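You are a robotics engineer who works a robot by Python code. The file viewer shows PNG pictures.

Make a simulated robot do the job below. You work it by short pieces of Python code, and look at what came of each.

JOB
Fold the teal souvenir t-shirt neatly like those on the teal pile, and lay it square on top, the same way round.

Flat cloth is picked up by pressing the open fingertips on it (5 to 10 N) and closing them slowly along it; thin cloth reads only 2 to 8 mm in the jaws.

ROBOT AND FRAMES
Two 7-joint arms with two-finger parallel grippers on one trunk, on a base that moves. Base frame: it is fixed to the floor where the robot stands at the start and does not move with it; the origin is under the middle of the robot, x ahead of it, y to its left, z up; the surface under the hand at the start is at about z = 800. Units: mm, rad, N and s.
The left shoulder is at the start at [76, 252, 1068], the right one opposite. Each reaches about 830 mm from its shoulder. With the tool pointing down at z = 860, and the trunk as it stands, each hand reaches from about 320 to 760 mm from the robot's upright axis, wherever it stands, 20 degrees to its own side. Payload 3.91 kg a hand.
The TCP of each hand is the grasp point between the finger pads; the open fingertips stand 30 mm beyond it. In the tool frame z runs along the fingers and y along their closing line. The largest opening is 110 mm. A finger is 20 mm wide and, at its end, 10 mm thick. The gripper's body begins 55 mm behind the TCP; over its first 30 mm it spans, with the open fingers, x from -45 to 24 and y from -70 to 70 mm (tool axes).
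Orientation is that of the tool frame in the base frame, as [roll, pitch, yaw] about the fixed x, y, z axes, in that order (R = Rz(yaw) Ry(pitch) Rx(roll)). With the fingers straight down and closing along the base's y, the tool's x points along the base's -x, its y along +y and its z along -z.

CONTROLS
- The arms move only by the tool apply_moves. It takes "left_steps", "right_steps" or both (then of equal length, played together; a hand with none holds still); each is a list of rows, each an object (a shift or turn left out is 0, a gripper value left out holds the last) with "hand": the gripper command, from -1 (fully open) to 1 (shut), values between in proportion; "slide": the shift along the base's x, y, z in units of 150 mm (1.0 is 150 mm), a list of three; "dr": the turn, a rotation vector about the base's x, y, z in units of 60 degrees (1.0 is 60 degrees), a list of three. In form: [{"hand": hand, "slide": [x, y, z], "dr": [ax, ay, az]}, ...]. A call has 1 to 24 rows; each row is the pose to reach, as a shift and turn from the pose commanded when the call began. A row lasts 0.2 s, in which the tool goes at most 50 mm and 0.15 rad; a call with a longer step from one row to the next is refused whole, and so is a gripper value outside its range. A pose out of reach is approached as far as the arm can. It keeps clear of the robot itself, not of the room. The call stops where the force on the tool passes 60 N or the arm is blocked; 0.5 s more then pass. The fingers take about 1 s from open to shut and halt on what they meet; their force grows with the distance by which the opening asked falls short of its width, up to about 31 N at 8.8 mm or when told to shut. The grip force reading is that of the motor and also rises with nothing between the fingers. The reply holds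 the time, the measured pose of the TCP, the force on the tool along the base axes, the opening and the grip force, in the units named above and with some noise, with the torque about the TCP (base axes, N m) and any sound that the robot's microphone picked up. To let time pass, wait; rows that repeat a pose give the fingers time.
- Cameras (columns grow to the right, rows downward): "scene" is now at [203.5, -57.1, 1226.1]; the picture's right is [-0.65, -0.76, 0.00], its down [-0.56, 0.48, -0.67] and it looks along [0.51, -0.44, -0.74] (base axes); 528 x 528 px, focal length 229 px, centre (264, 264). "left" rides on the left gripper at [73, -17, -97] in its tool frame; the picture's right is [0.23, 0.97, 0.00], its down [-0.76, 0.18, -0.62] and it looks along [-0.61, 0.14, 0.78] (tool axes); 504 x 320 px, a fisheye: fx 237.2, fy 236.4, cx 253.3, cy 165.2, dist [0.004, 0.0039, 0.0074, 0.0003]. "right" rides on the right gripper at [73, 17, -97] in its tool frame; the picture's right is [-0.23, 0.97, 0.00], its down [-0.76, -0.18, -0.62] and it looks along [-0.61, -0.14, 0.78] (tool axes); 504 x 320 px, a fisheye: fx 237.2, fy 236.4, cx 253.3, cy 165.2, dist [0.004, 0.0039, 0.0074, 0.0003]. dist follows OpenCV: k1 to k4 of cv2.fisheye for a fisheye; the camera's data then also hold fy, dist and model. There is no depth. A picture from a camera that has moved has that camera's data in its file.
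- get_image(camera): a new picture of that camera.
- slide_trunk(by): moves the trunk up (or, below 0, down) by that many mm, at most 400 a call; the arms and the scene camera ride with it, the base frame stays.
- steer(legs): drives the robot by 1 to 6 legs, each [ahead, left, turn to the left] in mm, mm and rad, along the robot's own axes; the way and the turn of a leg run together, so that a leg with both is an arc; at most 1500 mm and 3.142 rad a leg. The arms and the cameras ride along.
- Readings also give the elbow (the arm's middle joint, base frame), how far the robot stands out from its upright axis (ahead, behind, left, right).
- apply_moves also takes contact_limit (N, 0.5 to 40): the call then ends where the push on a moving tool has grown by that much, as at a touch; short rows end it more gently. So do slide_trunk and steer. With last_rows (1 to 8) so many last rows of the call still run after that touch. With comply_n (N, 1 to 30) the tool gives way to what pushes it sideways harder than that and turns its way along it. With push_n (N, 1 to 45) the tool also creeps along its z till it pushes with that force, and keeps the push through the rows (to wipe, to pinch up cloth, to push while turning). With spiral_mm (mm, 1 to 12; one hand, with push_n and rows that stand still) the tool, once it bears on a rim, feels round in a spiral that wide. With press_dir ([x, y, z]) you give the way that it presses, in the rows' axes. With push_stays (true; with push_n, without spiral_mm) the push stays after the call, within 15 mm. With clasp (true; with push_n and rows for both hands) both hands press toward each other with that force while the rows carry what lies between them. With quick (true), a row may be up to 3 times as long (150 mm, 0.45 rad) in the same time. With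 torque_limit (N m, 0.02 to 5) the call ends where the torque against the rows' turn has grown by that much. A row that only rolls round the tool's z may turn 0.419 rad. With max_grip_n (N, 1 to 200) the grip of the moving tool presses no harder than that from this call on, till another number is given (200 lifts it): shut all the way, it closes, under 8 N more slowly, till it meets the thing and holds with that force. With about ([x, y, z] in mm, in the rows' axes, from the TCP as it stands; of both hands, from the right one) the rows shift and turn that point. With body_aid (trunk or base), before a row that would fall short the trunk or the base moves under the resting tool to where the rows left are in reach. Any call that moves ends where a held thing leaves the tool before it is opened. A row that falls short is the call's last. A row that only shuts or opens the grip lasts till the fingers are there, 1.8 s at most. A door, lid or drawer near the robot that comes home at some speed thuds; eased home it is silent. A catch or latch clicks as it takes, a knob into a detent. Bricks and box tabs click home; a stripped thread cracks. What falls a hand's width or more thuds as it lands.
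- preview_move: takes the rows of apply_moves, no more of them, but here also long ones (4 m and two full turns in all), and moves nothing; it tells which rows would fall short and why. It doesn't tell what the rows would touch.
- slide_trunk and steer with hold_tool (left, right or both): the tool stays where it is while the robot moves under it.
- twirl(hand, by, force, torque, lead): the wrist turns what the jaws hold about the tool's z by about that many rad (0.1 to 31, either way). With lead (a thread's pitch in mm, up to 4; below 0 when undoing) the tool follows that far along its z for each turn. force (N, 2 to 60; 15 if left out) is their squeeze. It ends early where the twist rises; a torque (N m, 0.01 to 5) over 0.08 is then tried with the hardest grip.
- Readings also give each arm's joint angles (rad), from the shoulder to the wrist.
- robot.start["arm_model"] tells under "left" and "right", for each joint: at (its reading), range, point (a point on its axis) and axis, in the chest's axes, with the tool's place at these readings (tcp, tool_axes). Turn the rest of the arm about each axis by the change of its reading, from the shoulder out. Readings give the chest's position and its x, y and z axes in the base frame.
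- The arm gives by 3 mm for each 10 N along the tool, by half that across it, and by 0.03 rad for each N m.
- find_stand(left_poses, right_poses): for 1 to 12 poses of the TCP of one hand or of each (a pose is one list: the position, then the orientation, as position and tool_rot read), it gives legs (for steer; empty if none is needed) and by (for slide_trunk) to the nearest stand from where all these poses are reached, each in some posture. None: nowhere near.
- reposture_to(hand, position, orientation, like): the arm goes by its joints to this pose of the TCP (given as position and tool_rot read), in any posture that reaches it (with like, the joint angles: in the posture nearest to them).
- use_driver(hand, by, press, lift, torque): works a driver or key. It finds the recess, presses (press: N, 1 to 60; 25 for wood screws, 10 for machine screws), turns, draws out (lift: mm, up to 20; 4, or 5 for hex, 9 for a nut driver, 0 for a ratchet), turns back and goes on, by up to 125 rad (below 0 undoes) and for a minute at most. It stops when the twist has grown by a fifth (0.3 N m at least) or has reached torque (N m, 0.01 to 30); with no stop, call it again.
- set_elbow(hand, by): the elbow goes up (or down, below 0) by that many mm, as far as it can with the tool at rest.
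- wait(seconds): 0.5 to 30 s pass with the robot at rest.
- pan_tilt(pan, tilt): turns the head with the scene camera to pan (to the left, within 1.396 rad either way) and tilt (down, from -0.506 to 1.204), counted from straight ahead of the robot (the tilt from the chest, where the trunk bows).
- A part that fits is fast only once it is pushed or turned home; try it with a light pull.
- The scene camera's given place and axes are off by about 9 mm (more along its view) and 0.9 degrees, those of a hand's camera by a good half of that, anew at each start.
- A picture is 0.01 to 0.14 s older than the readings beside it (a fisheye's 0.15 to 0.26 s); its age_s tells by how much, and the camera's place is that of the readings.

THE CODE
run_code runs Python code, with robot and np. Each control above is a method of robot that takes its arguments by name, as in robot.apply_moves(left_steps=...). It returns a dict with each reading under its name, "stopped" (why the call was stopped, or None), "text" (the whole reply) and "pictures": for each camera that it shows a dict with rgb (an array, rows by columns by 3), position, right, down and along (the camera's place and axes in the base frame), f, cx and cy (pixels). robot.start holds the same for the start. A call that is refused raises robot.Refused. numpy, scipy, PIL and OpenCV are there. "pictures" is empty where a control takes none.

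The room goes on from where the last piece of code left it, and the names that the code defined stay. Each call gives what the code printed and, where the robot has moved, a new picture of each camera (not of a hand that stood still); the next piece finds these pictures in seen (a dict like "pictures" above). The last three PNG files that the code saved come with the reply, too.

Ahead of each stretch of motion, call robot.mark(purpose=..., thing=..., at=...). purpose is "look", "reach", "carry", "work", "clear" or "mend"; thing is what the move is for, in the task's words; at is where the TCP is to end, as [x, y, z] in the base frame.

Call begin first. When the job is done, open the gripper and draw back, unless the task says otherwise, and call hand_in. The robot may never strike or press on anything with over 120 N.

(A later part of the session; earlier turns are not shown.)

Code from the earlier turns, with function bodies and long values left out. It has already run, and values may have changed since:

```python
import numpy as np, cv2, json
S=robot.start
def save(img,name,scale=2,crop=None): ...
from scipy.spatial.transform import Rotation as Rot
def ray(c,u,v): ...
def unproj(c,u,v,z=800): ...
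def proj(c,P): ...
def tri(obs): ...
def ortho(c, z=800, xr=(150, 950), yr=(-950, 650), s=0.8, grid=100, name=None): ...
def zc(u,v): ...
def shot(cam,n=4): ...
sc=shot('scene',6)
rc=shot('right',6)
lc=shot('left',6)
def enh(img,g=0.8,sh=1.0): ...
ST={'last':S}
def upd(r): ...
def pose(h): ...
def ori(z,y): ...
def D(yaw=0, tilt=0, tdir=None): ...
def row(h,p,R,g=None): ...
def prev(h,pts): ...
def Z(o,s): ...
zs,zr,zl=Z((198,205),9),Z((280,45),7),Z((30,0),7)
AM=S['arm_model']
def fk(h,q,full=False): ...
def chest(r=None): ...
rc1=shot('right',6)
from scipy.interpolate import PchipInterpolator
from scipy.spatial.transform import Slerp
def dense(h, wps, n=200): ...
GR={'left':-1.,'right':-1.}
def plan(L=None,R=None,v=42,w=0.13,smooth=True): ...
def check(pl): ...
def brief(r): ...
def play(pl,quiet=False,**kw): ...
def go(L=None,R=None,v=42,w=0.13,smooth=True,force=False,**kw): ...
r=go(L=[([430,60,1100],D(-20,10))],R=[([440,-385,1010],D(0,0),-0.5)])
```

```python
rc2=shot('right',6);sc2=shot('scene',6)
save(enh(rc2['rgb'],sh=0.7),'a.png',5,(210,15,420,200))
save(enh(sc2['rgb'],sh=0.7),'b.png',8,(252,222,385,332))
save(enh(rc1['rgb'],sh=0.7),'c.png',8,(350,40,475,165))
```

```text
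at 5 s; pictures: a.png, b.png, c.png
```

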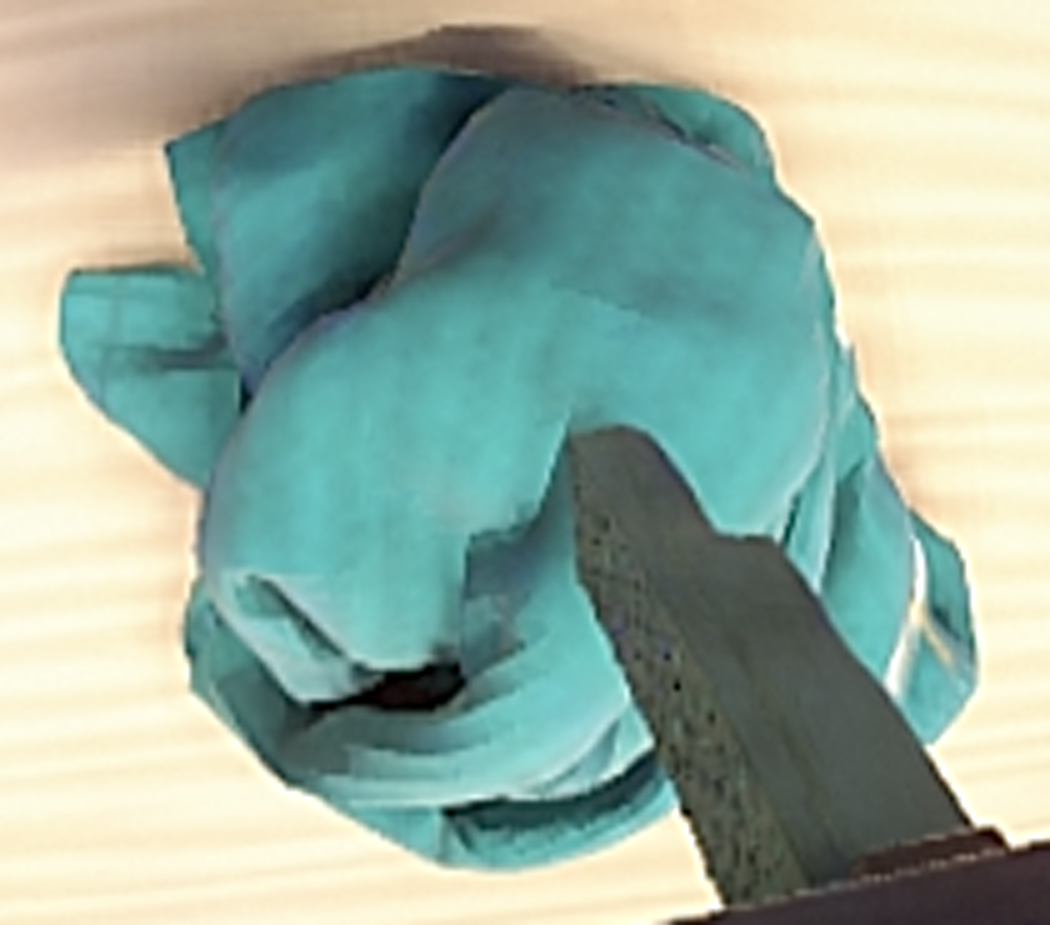

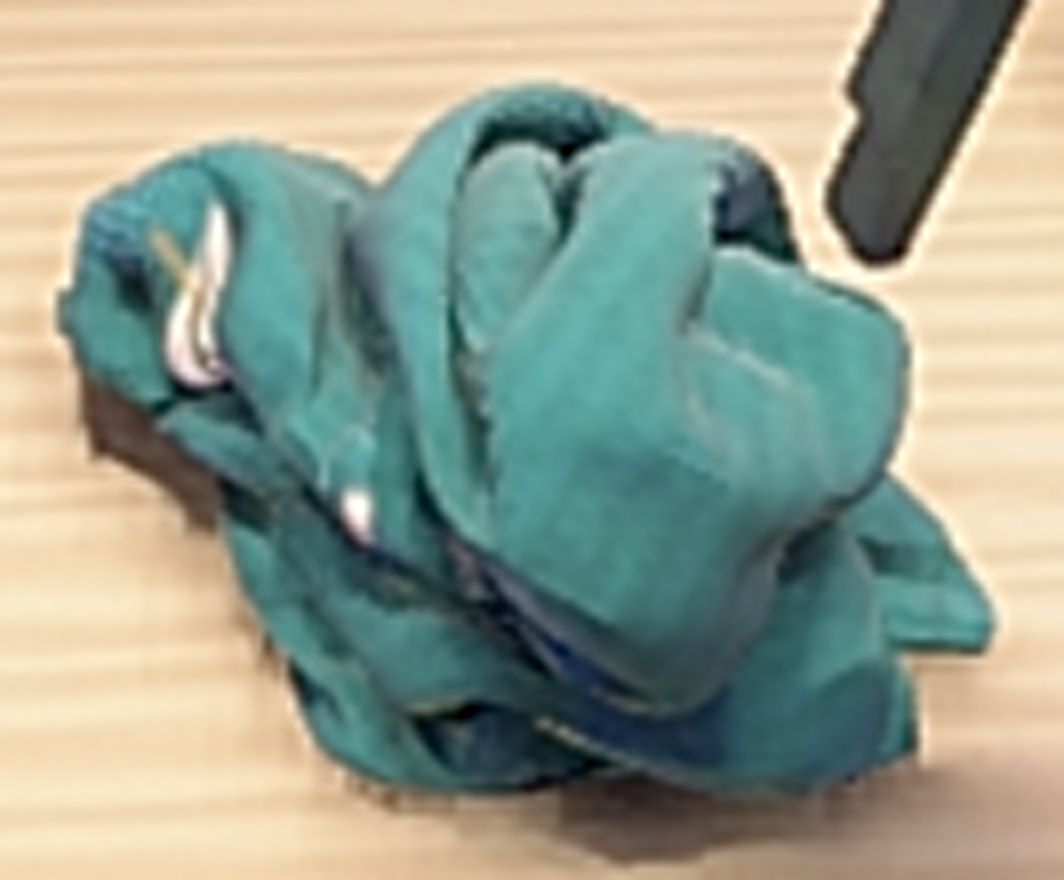

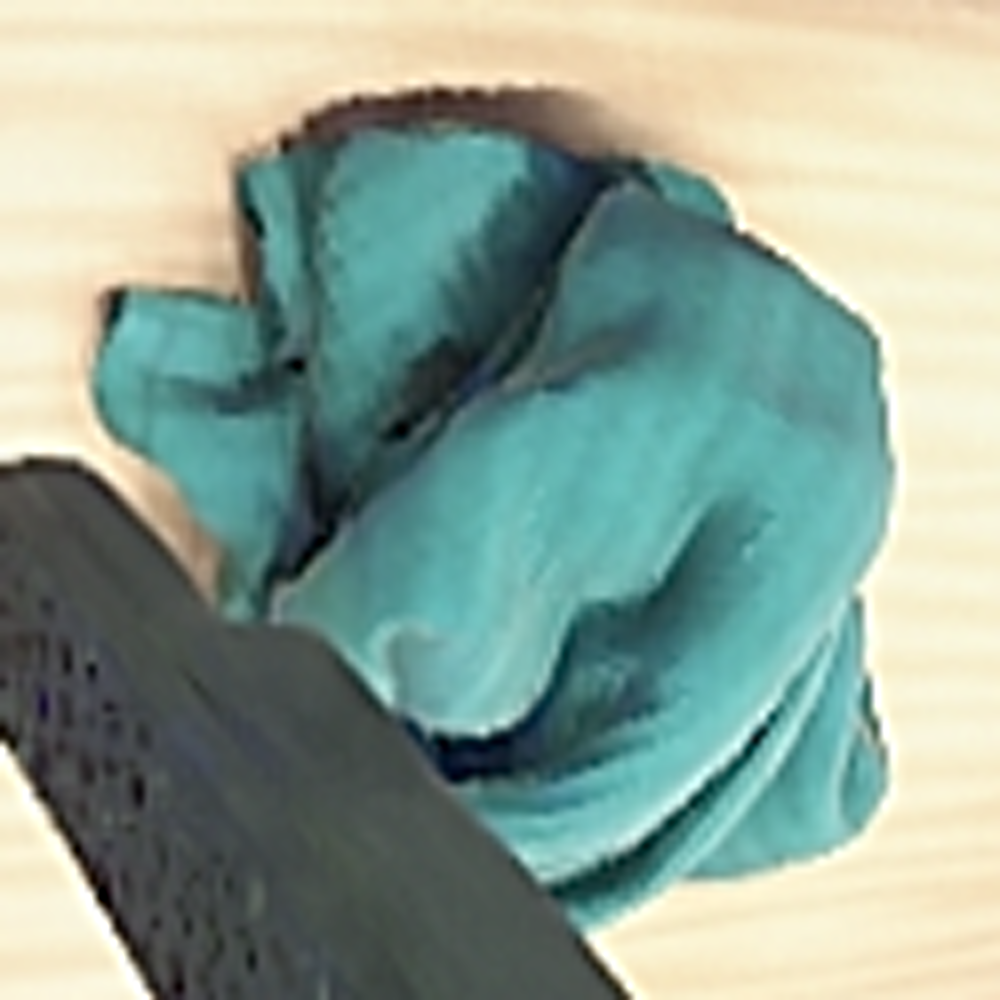

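```python
z0,z1,z2,zs2=Z((280,45),7),Z((350,40),8),Z((210,15),5),Z((252,222),8)
print(tri([(rc,*z0(82,292)),(rc1,*z1(112,290)),(rc2,*z2(70,272))]))
print(tri([(rc,*z0(82,292)),(rc1,*z1(112,290)),(rc2,*z2(70,272)),(sc2,*zs2(985,645))]))
print(tri([(rc,*z0(70,365)),(rc1,*z1(95,385)),(rc2,*z2(62,345))]))
print(tri([(rc,*z0(195,178)),(rc1,*z1(240,165)),(rc2,*z2(168,147))]))
print('top',tri([(rc,*z0(305,603)),(rc1,*z1(390,632)),(rc2,*z2(240,575))]))
ortho(rc2,z=808,xr=(380,600),yr=(-520,-280),s=4,grid=20,name='a.png')
# table corner & pile by the same camera
print('tablecorner',unproj(rc1,12,86,800))
print(prev('right',[([455,-440,900],D(90,20)),([455,-425,828],D(90,20))]))
print(prev('right',[([455,-425,828],D(90,20)),([500,-300,1100],D(80,45)),([560,-200,1400],D(60,80)),([560,-160,1550],D(60,100))]))
```

```text
(array([ 440. , -425.8,  800.2]), array([1.5, 0.6, 1. ]))
(array([ 440.5, -425.9,  803.5]), array([1.9, 1.7, 2.3, 4.6]))
(array([ 459.5, -432.9,  804.9]), array([1.2, 2.5, 2.2]))
(array([ 411.8, -392.3,  804.1]), array([1.8, 1.7, 0.9]))
top (array([ 493.4, -392.8,  886.5]), array([1. , 0.4, 1.2]))
tablecorner [  214.06646202 -1217.32226822   800.        ]
every row is in reach
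right hand would fall short: row 4 (row 4: joint 2 at its end (1 is at the shoulder); short by 146.0 mm and 0.349 rad; another posture of the arm reaches the last pose; with body_aid the robot looks for a place from which the rows are in reach)
at 5 s; pictures: scene, a.png
```

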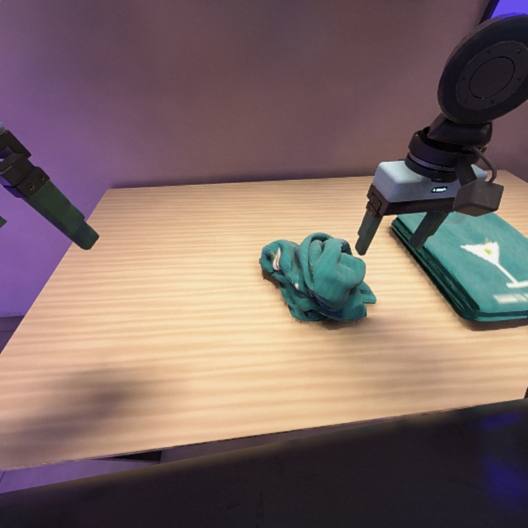

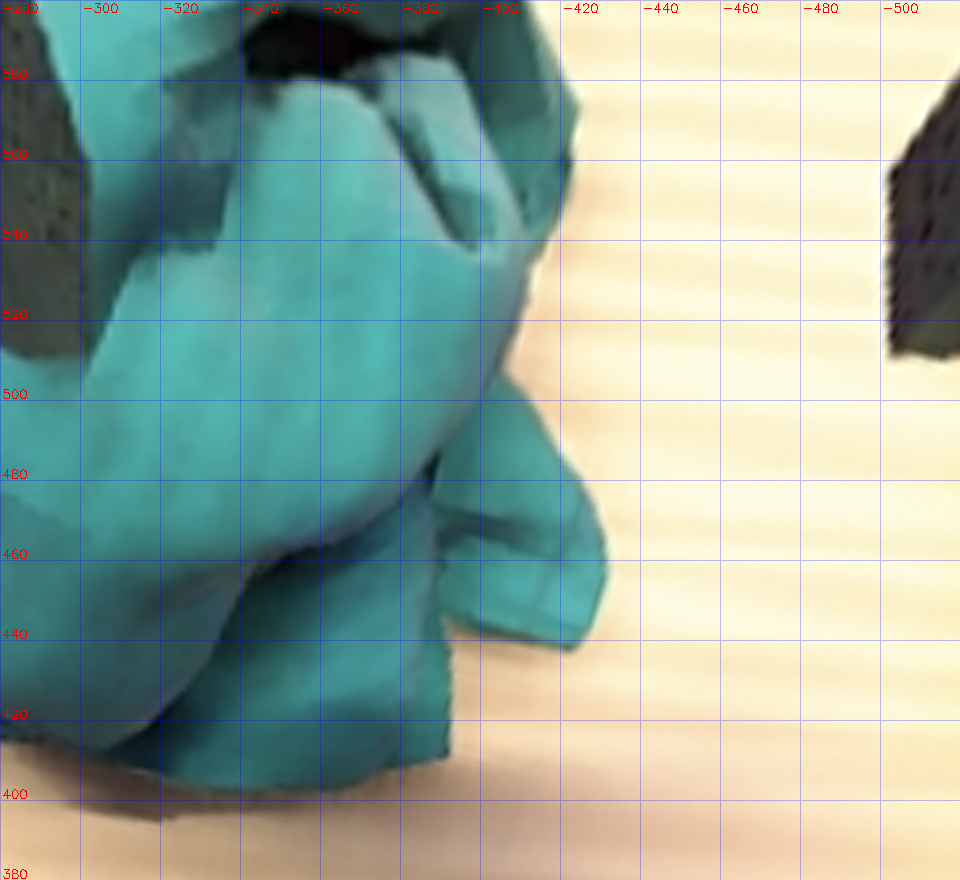

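```python
def tcp(tip,R): return np.array(tip,float)-30*R.as_matrix()[:,2]
def tip(h):
    p,R=pose(h);return p+30*R.as_matrix()[:,2]
def gv(mm): return 1-2*mm/110
R1=D(90,20)
robot.mark(purpose='reach',thing='corner of the teal t-shirt',at=tcp([458,-415,802],R1).tolist())
r=go(R=[(tcp([455,-445,900],R1),R1,gv(68)),(tcp([458,-417,822],R1),R1)])
rc3=shot('right',3);save(enh(rc3['rgb'],sh=0.6),'a.png',2.5)
```

```text
t 8.9 stopped: None chest [58.6, -140.6, 1079.3] ["right joints allow a turn about the tool's z of: [4.538, -2.094]"]
left: p=[429.6, 59.8, 1100.3] z=[ 0.17 -0.06 -0.98] y=[0.34 0.94 0.  ] F=[-0.2, -0.2, 0.1] gap=110.0 gf=0.0 q=[2.59, 0.85, -1.41, 2.02, 1.94, -1.76, 0.9] el=[291.0, 341.0, 1182.0]
right: p=[457.3, -427.0, 850.5] z=[-0.    0.34 -0.94] y=[-1.    0.    0.01] F=[0.0, 0.7, 0.4] gap=67.8 gf=0.1 q=[-0.48, 2.06, 0.78, 2.0, 1.97, -0.96, -0.92] el=[236.0, -676.0, 1139.0]
at 9 s; pictures: scene, right, a.png
```

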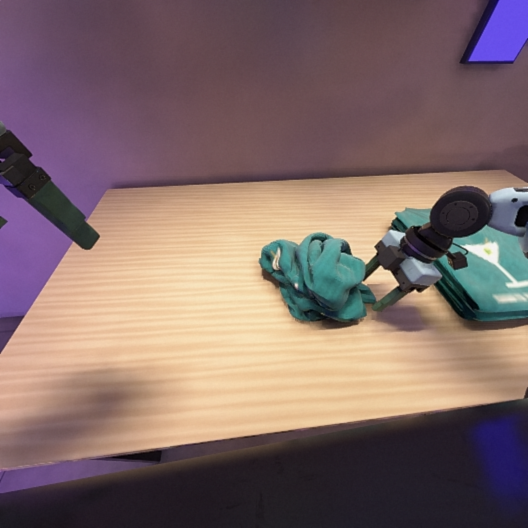

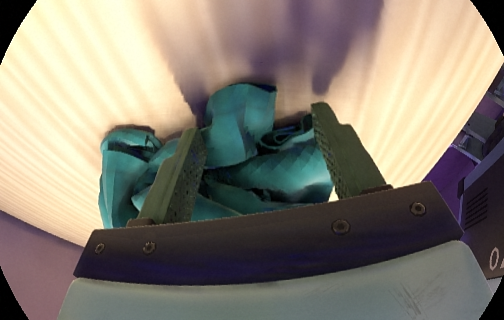

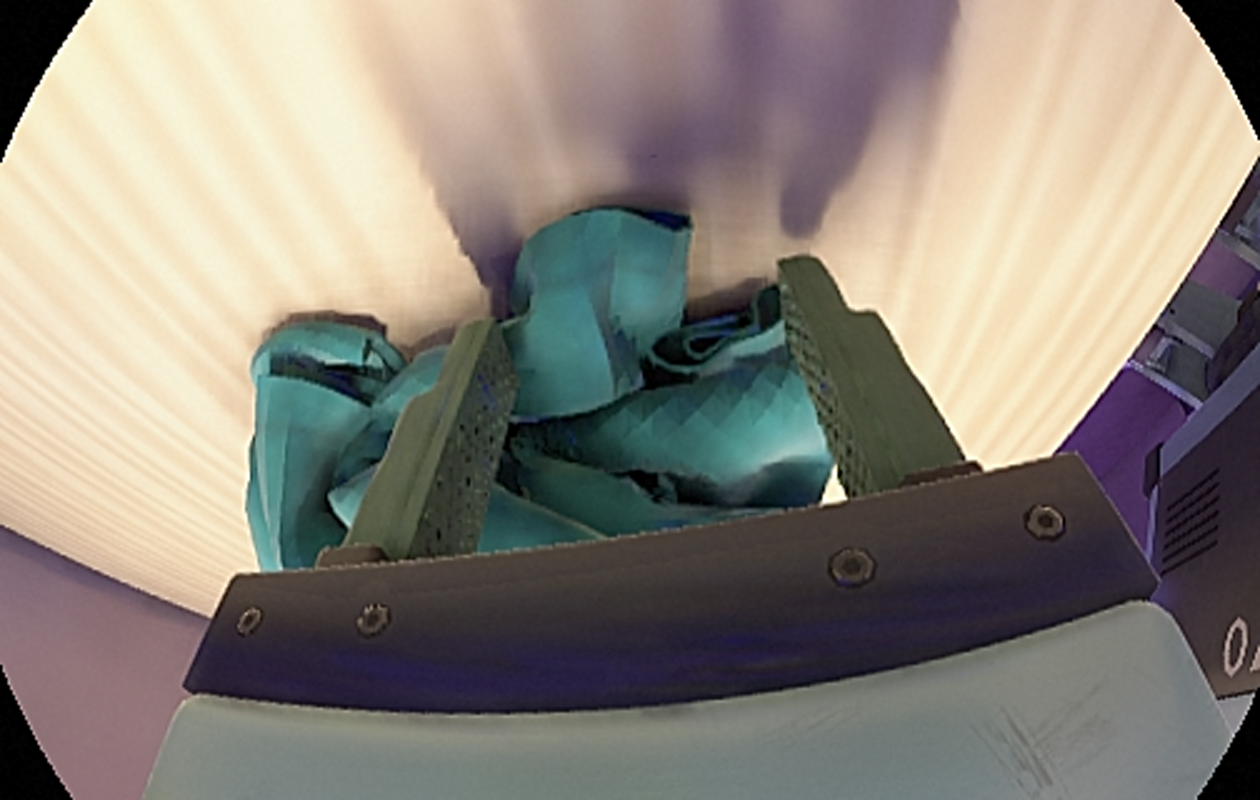

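```python
print(unproj(rc3,[690/2.5,600/2.5,520/2.5],[222/2.5,208/2.5,255/2.5],806))
r=go(R=[(tcp([460,-412,790],R1),R1)],v=8,contact_limit=4)
print(tip('right'))
```

```text
[[ 437.511872   -433.5650203   806.        ]
 [ 457.40004652 -443.7774911   806.        ]
 [ 480.41057691 -435.40817467  806.        ]]
t 10.6 stopped: stopped in row 4 (right hand): the force on the tool changed by as much as was asked; the commanded pose now lies on the row's line, as far along as the tool got chest [58.5, -140.6, 1079.2] ["right joints allow a turn about the tool's z of: [4.538, -2.094]", "stopped in row 4 (right hand): the force on the tool changed by as much as was asked; the commanded pose now lies on the row's line, as far along as the tool got"]
left: p=[429.4, 59.9, 1100.0] z=[ 0.17 -0.06 -0.98] y=[0.34 0.94 0.  ] F=[-0.2, 0.0, 0.0] gap=110.0 gf=0.1 q=[2.59, 0.85, -1.41, 2.02, 1.94, -1.76, 0.9] el=[291.0, 341.0, 1181.0]
right: p=[458.9, -425.4, 832.2] z=[-0.    0.34 -0.94] y=[-1.  0.  0.] F=[0.4, 0.5, 1.2] gap=67.8 gf=0.1 q=[-0.52, 2.08, 0.77, 1.98, 1.95, -0.92, -0.92] el=[244.0, -673.0, 1135.0]
[ 458.81470336 -415.19750859  803.98826674]
at 11 s; pictures: scene, right
```

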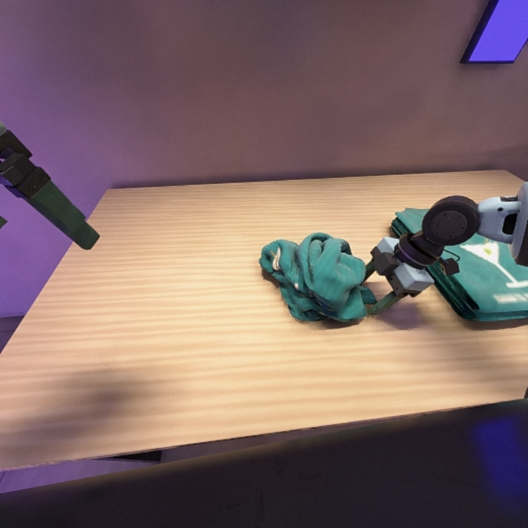

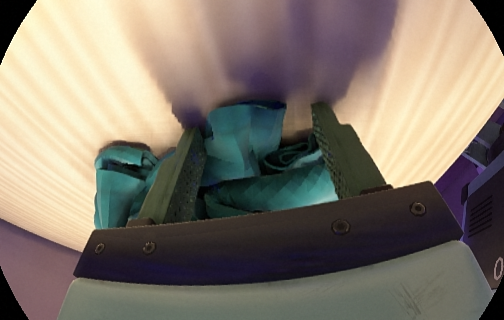

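```python
def pinch(hands,n=6,push=6,pre=1):
    st={}
    for h in hands:
        st[h+'_steps']=[{'hand':float(GR[h])}]*pre+[{'hand':float(g)} for g in np.linspace(GR[h],1,n+1)[1:]]+[{'hand':1.0}]
        GR[h]=1.
    kw={'push_n':push} if push else {}
    r=upd(robot.apply_moves(**st,**kw));brief(r);return r
r=pinch(['right'],push=5)
rc4=shot('right',3);save(enh(rc4['rgb'],sh=0.6),'a.png',2.5)
```

```text
t 18.3 stopped: None chest [58.4, -140.5, 1079.2] ["right joints allow a turn about the tool's z of: [4.538, -2.094]"]
left: p=[429.4, 60.0, 1100.1] z=[ 0.17 -0.06 -0.98] y=[0.34 0.94 0.  ] F=[-0.2, 0.1, 0.1] gap=110.0 gf=0.0 q=[2.59, 0.85, -1.41, 2.02, 1.94, -1.76, 0.9] el=[291.0, 341.0, 1181.0]
right: p=[458.7, -424.1, 832.1] z=[ 0.    0.34 -0.94] y=[-1.  0. -0.] F=[0.2, 0.0, 5.3] gap=6.2 gf=11.7 q=[-0.52, 2.08, 0.77, 1.99, 1.95, -0.91, -0.92] el=[244.0, -673.0, 1135.0]
at 18 s; pictures: scene, right, a.png
```

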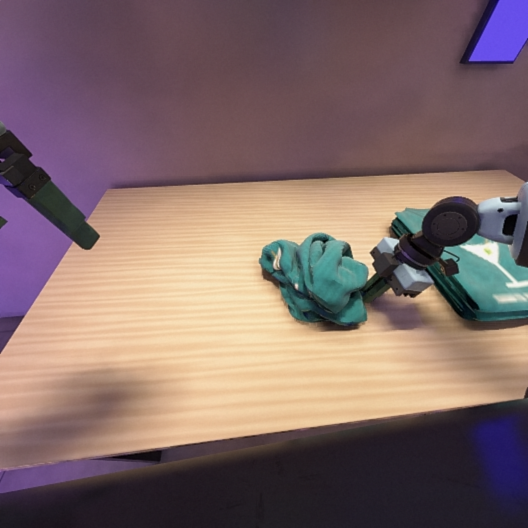

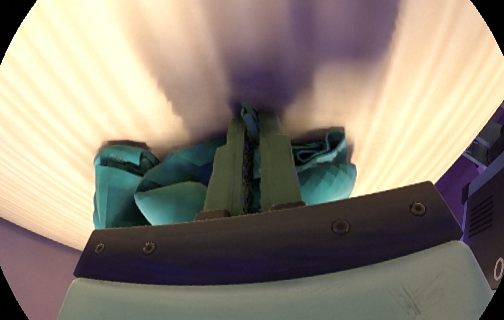

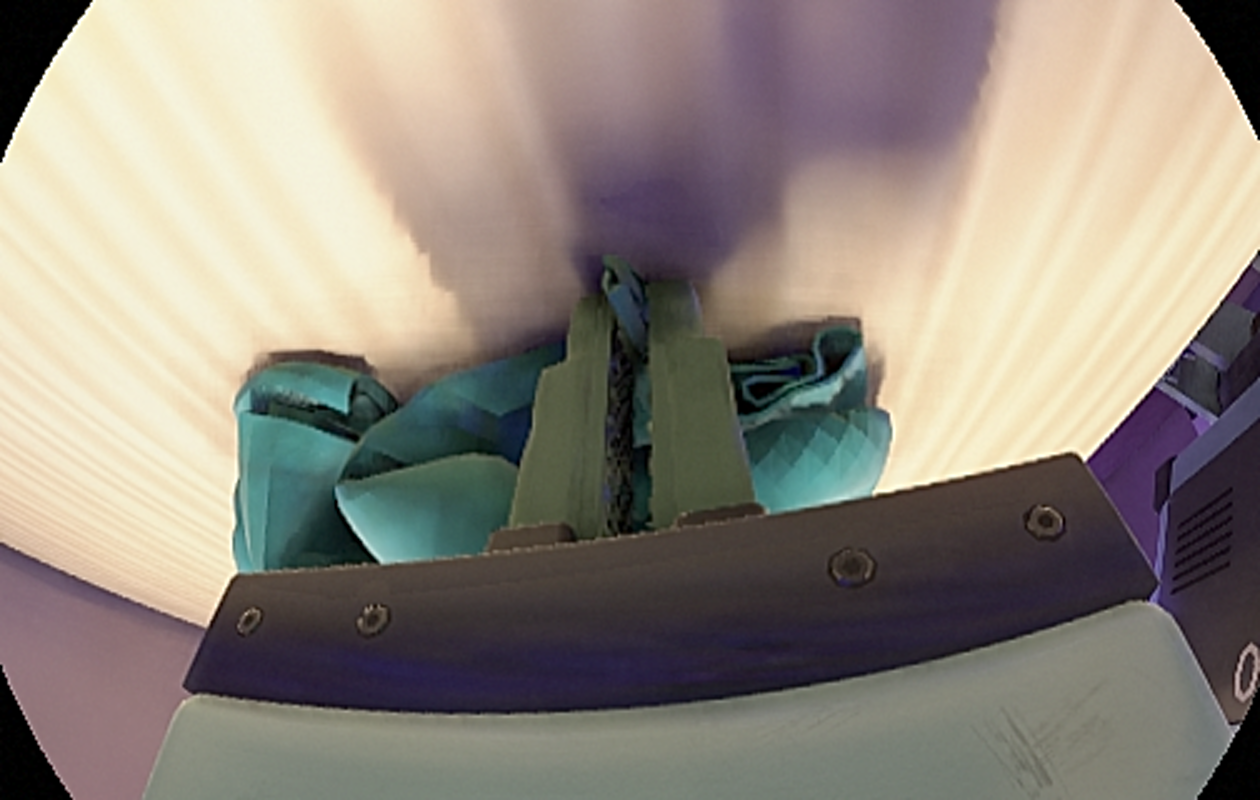

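```python
robot.mark(purpose='work',thing='teal t-shirt: lift it to hang it out',at=[540,-230,1530])
r=go(R=[([465,-440,940],D(90,25)),([510,-350,1180],D(80,55)),([540,-250,1370],D(68,82))])
```

```text
t 21.9 stopped: None chest [58.9, -141.0, 1079.0] ["right joints allow a turn about the tool's z of: [3.491, -2.793]"]
left: p=[429.9, 59.4, 1100.0] z=[ 0.17 -0.06 -0.98] y=[0.34 0.94 0.  ] F=[0.0, -0.1, 0.1] gap=110.0 gf=0.0 q=[2.59, 0.85, -1.41, 2.02, 1.94, -1.76, 0.9] el=[292.0, 341.0, 1181.0]
right: p=[541.1, -250.4, 1368.3] z=[ 0.36  0.92 -0.15] y=[-0.93  0.37  0.  ] F=[0.6, 3.0, -0.9] gap=5.2 gf=31.3 q=[-0.35, 2.38, 1.61, 1.47, 2.56, -0.75, -0.44] el=[280.0, -601.0, 1230.0]
at 22 s; pictures: scene, right
```

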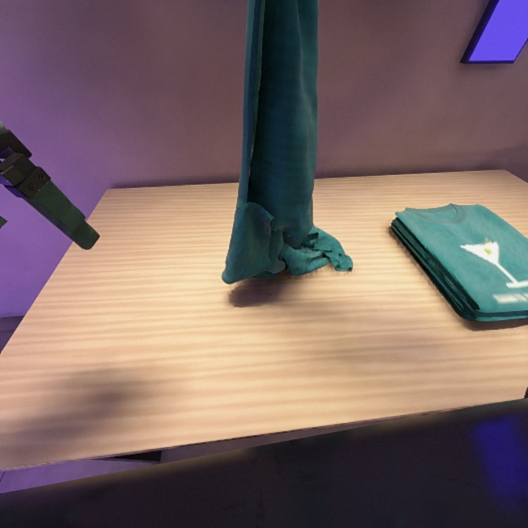

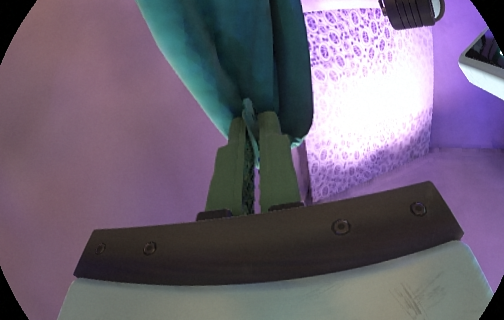

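```python
robot.mark(purpose='work',thing='teal t-shirt: lift it to hang it out',at=[540,-250,1550])
r=upd(robot.slide_trunk(by=180));brief(r);print(r['text'][-500:])
c=shot('scene',3);print({k:v for k,v in c.items() if k!='rgb'})
save(enh(c['rgb'],g=0.7,sh=0.6),'a.png',2)
```

```text
t 26.3 stopped: None chest [-13.6, -140.3, 1261.1] []
left: p=[432.5, 60.1, 1278.1] z=[ 0.16 -0.06 -0.98] y=[ 0.34  0.94 -0.  ] F=[0.0, -0.1, 0.0] gap=110.0 gf=0.2 q=[1.83, 0.7, -1.09, 1.79, 1.68, -1.97, 0.78] el=[274.0, 304.0, 1307.0]
right: p=[544.3, -249.6, 1544.7] z=[ 0.37  0.92 -0.14] y=[-0.93  0.38  0.  ] F=[1.2, 3.5, -0.5] gap=5.2 gf=31.3 q=[-0.87, 2.52, 1.61, 1.19, 2.64, -0.83, -0.64] el=[245.0, -563.0, 1415.0]
orce: [1.2, 3.5, -0.5]
right_moment: [-0.24, 0.09, 0.02]
right_finger_gap: 5.2
right_finger_force: 31.3
right_joint angles: [-0.871, 2.52, 1.611, 1.189, 2.642, -0.826, -0.644]
right_elbow: [245.0, -563.0, 1415.0]
trunk travel left (down, up): [-512.0, 3.0]
robot x, y, heading: [-0.9, -139.2, -0.002]
stands out: [580.0, 280.0, 520.0, 490.0]
chest position: [-13.6, -140.3, 1261.1]
chest axes: [[0.9914, -0.0029, -0.1312], [0.0029, 1.0, 0.0], [0.1312, -0.0004, 0.9914]]
head pan, tilt: [-0.148, 0.85]
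{'position': array([  96.9, -153.5, 1429.6]), 'right': array([-0.151 , -0.9885,  0.    ]), 'down': array([-0.7427,  0.1134, -0.66  ]), 'along': array([ 0.6524, -0.0996, -0.7513]), 'f': 229.4, 'cx': 264.0, 'cy': 264.0, 'age_s': 0.038}
at 29 s; pictures: scene, right, left, a.png
```

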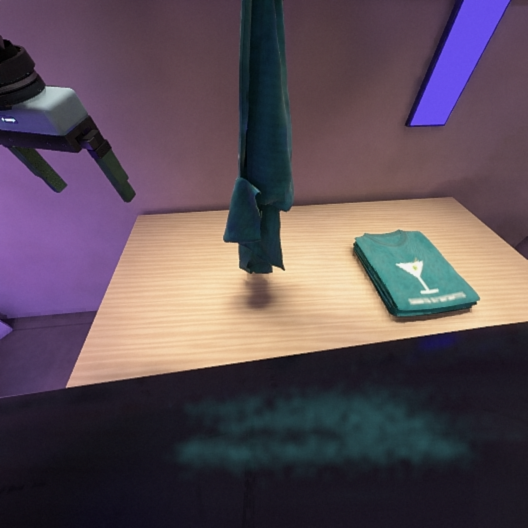

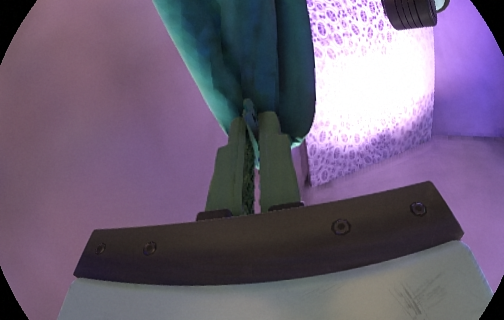

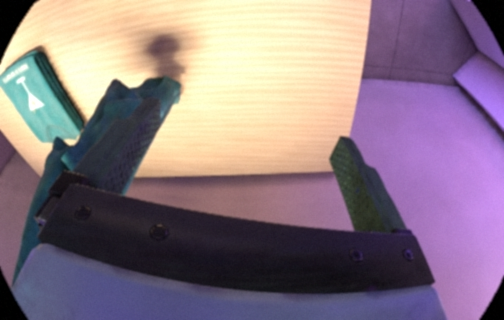

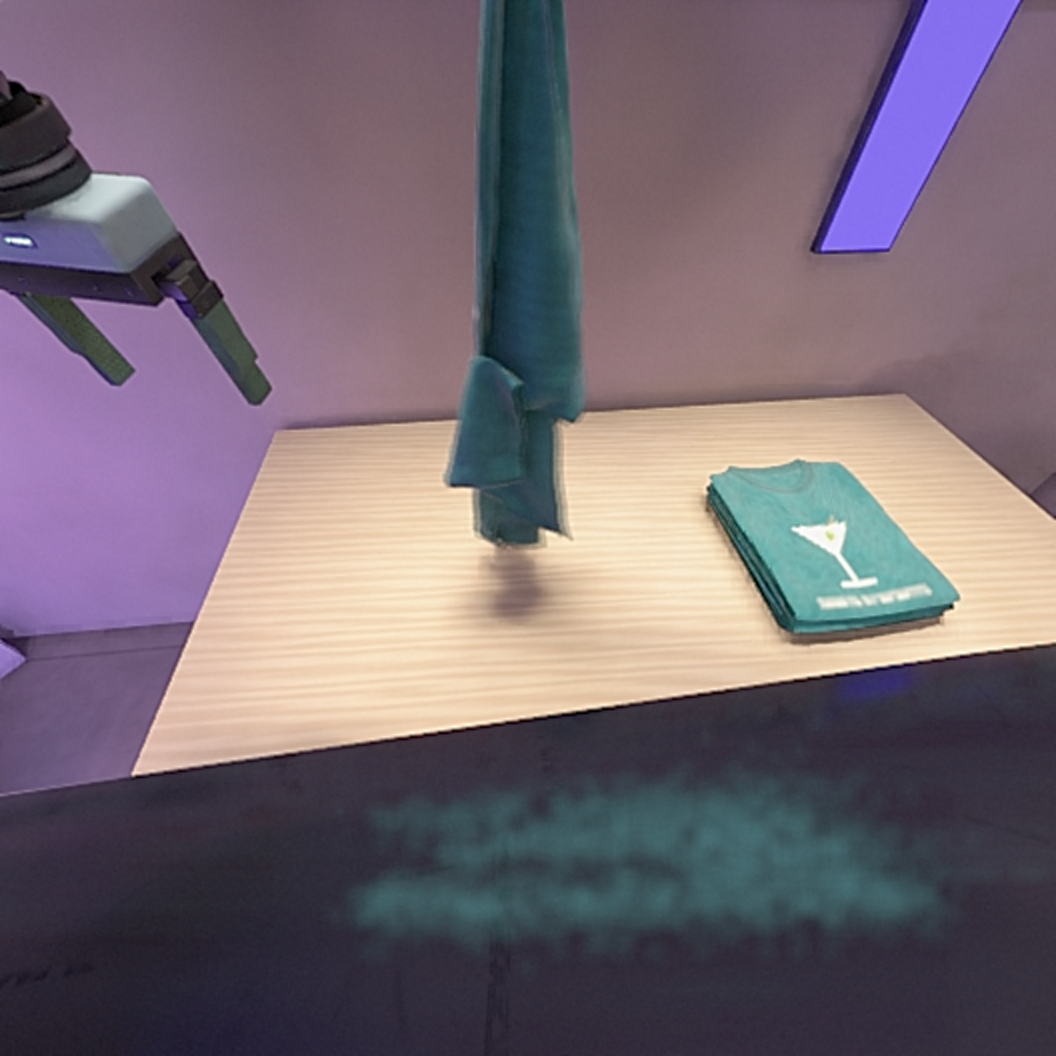

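```python
upd(robot.wait(seconds=1.5))
c=shot('scene',4);l=shot('left',4)
save(enh(c['rgb'],g=0.55,sh=0.6),'a.png',7,(205,150,310,290))
save(enh(c['rgb'],g=0.5,sh=0.6),'b.png',4,(200,0,320,290))
save(enh(l['rgb'],g=0.55,sh=0.8),'c.png',4,(0,30,220,270))
for uv in((255,272),(284,269),(224,241),(290,210),(240,178)):
    d=ray(c,*uv);p=np.array(c['position']);print(uv,(p+d*(555-p[0])/d[0]).round())
```

```text
(255, 272) [ 555. -195.  869.]
(284, 269) [ 555. -288.  867.]
(224, 241) [ 555. -116. 1013.]
(290, 210) [ 555. -288. 1093.]
(240, 178) [ 555. -172. 1186.]
at 31 s; pictures: scene, a.png, b.png, c.png
```

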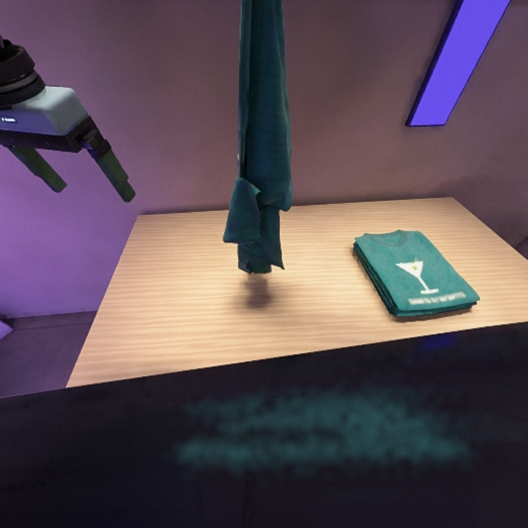

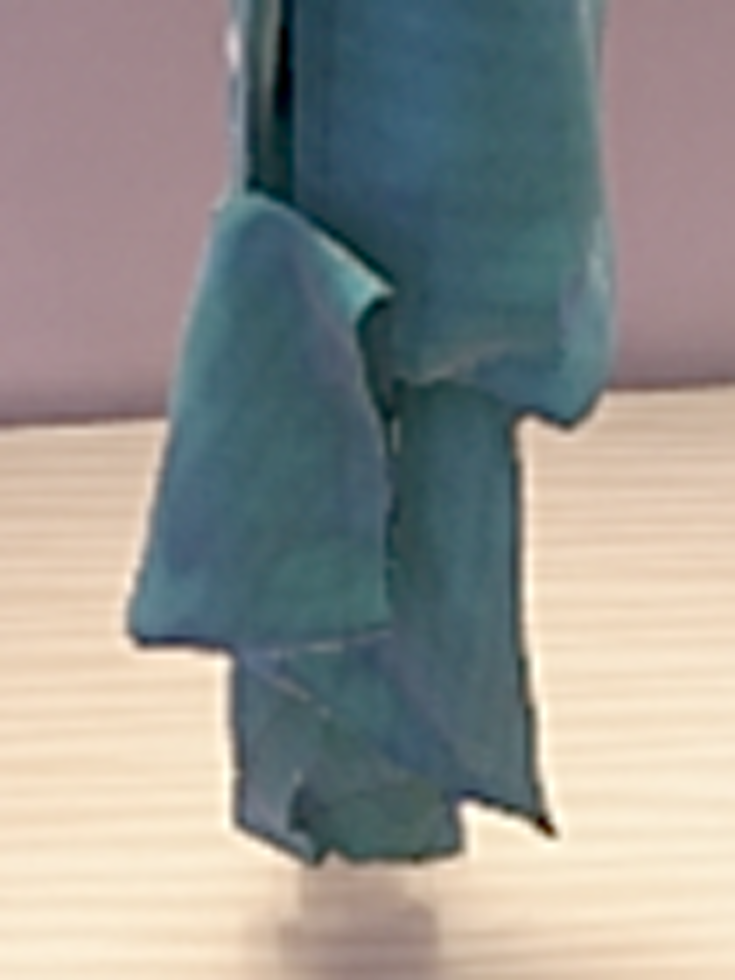

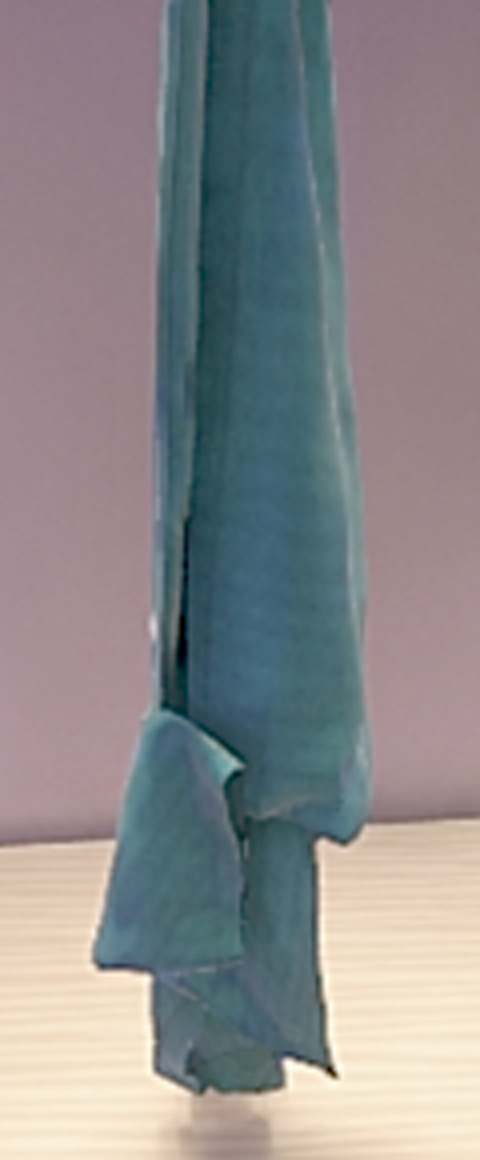

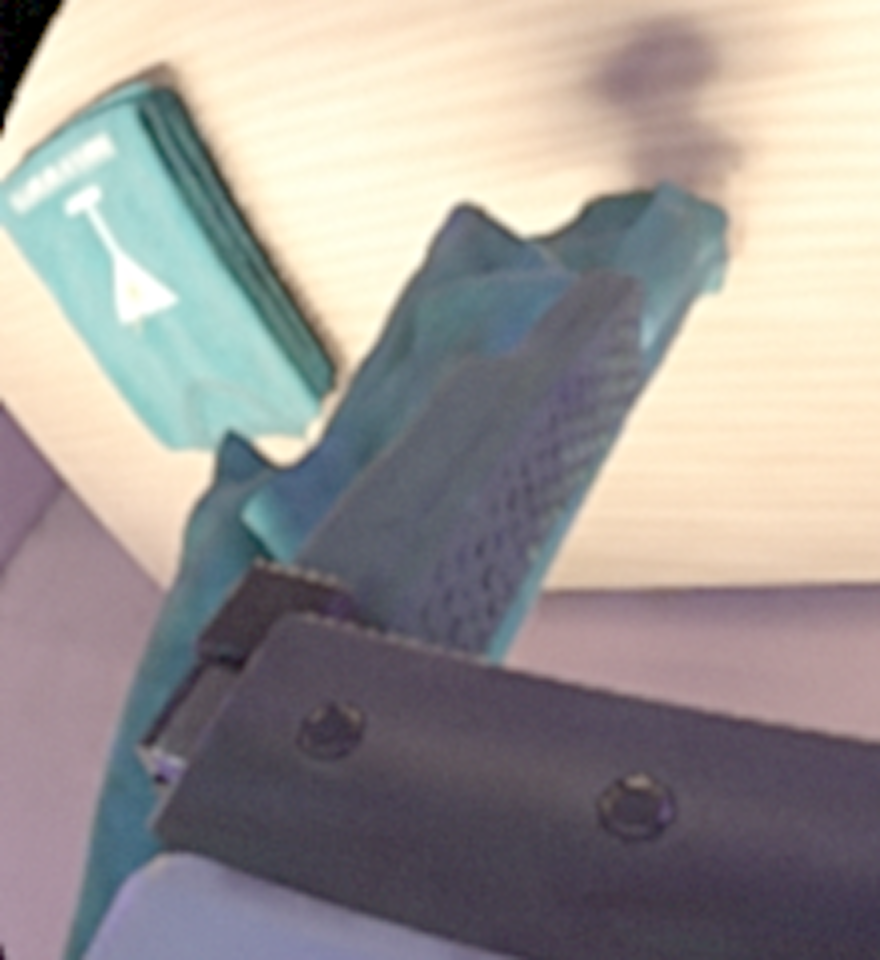

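```python
zs,zl=Z((205,150),7),Z((0,30),4)
print(tri([(c,*zs(550,833)),(l,*zl(465,205))]))
print(tri([(c,*zs(315,865)),(l,*zl(665,185))]))
print(tri([(c,*zs(570,428)),(l,*zl(230,435))]))
print(tri([(c,*zs(390,292)),(l,*zl(245,515))]))
print(tri([(c,*zs(385,630)),(l,*zl(465,205))]))
cA,lA=c,l
robot.mark(purpose='reach',thing='sleeve of the teal t-shirt',at=[480,60,1050])
r=go(L=[([480,60,1050],D(-75,70))])
l=shot('left',5)
save(enh(l['rgb'][::-1,::-1],g=0.55,sh=0.8),'c.png',3)
```

```text
(array([ 507.3, -272.6,  933. ]), array([3.7, 3.7]))
(array([ 549.9, -178. ,  875.4]), array([2., 2.]))
(array([ 481.8, -259. , 1151.7]), array([5.1, 5.1]))
(array([ 481.7, -205.9, 1200.3]), array([4.4, 4.4]))
(array([ 475. , -192.8, 1058.6]), array([17.8, 17.8]))
t 34.0 stopped: None chest [-15.0, -140.6, 1260.6] ["left joints allow a turn about the tool's z of: [1.92, -4.538]"]
left: p=[479.8, 59.7, 1049.8] z=[ 0.25 -0.91 -0.34] y=[0.97 0.26 0.  ] F=[0.5, -0.6, 0.4] gap=110.0 gf=0.1 q=[0.84, 0.96, -0.81, 1.7, 2.15, -0.84, -1.16] el=[158.0, 371.0, 1111.0]
right: p=[540.4, -249.8, 1548.3] z=[ 0.37  0.92 -0.14] y=[-0.93  0.37 -0.  ] F=[0.3, 3.4, -0.8] gap=5.2 gf=30.8 q=[-0.86, 2.52, 1.61, 1.18, 2.64, -0.83, -0.64] el=[245.0, -562.0, 1416.0]
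at 34 s; pictures: scene, left, c.png
```

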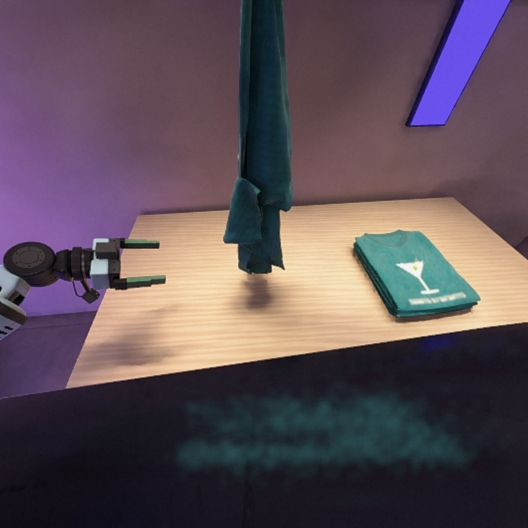

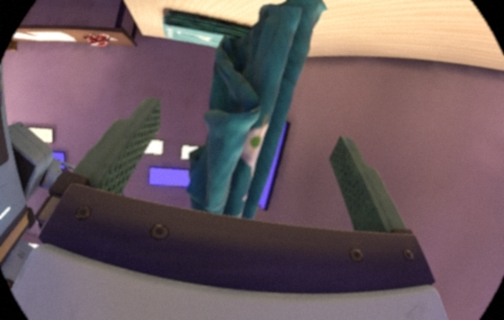

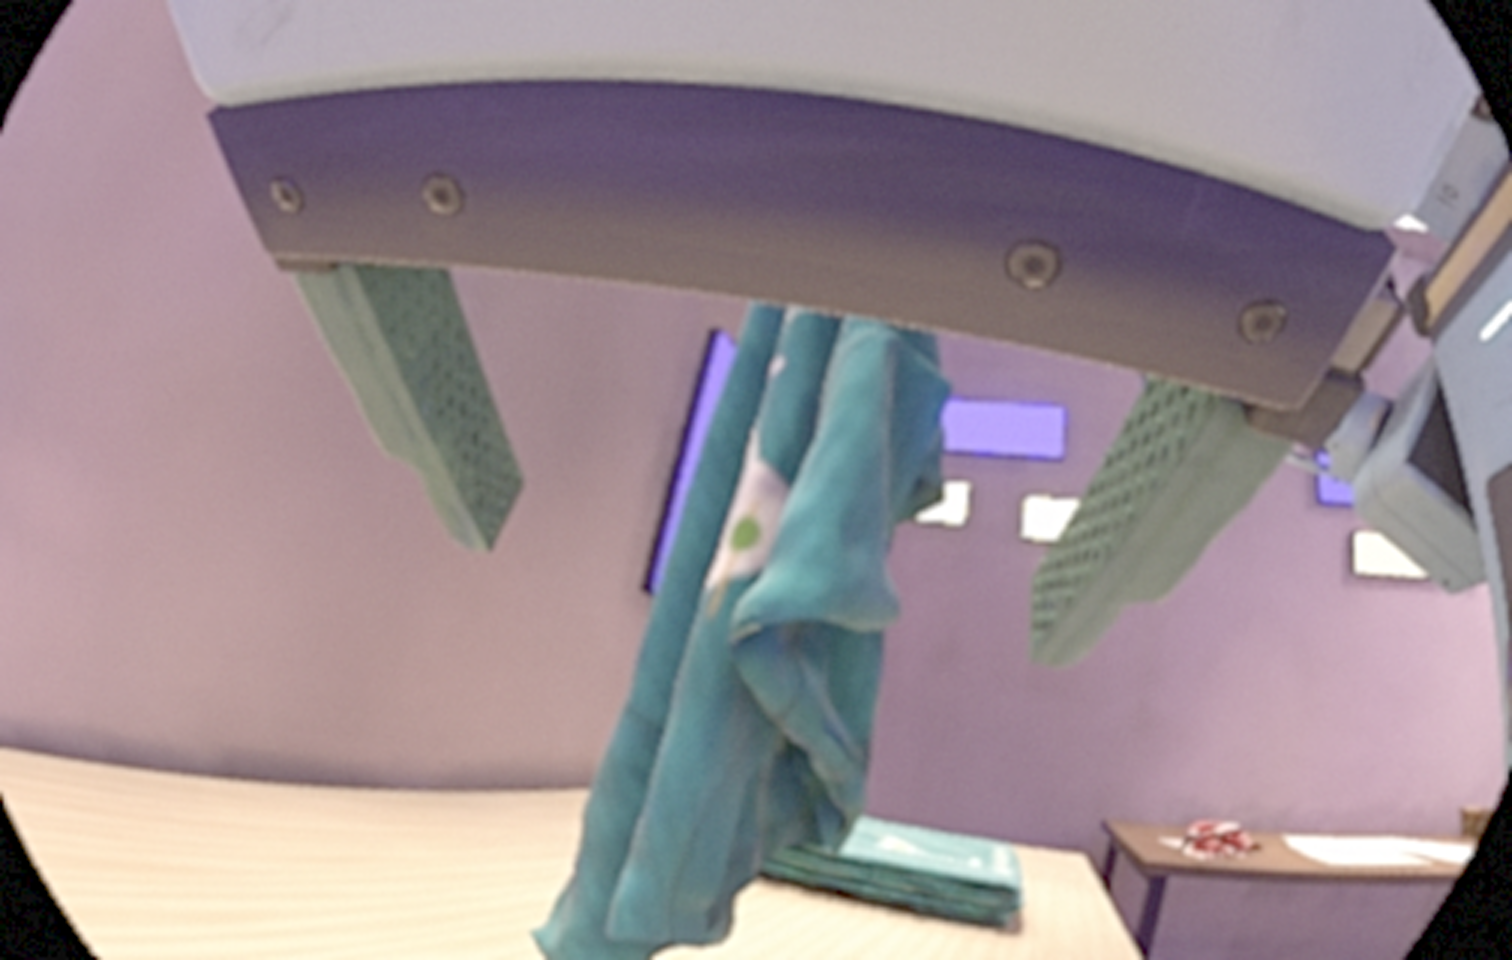

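```python
lB=l
robot.mark(purpose='look',thing='teal t-shirt',at=pose('left')[0].tolist())
r=upd(robot.pan_tilt(pan=-0.15,tilt=0.42))
c=shot('scene',6);cB=c
save(enh(c['rgb'],g=0.5,sh=0.7),'a.png',5,(200,70,340,290))
save(enh(c['rgb'],g=0.5,sh=0.7),'b.png',7,(210,250,320,400))
save(enh(l['rgb'][::-1,::-1],g=0.7,sh=1.2),'c.png',5,(160,90,340,320))
```

```text
at 36 s; pictures: scene, a.png, b.png, c.png
```

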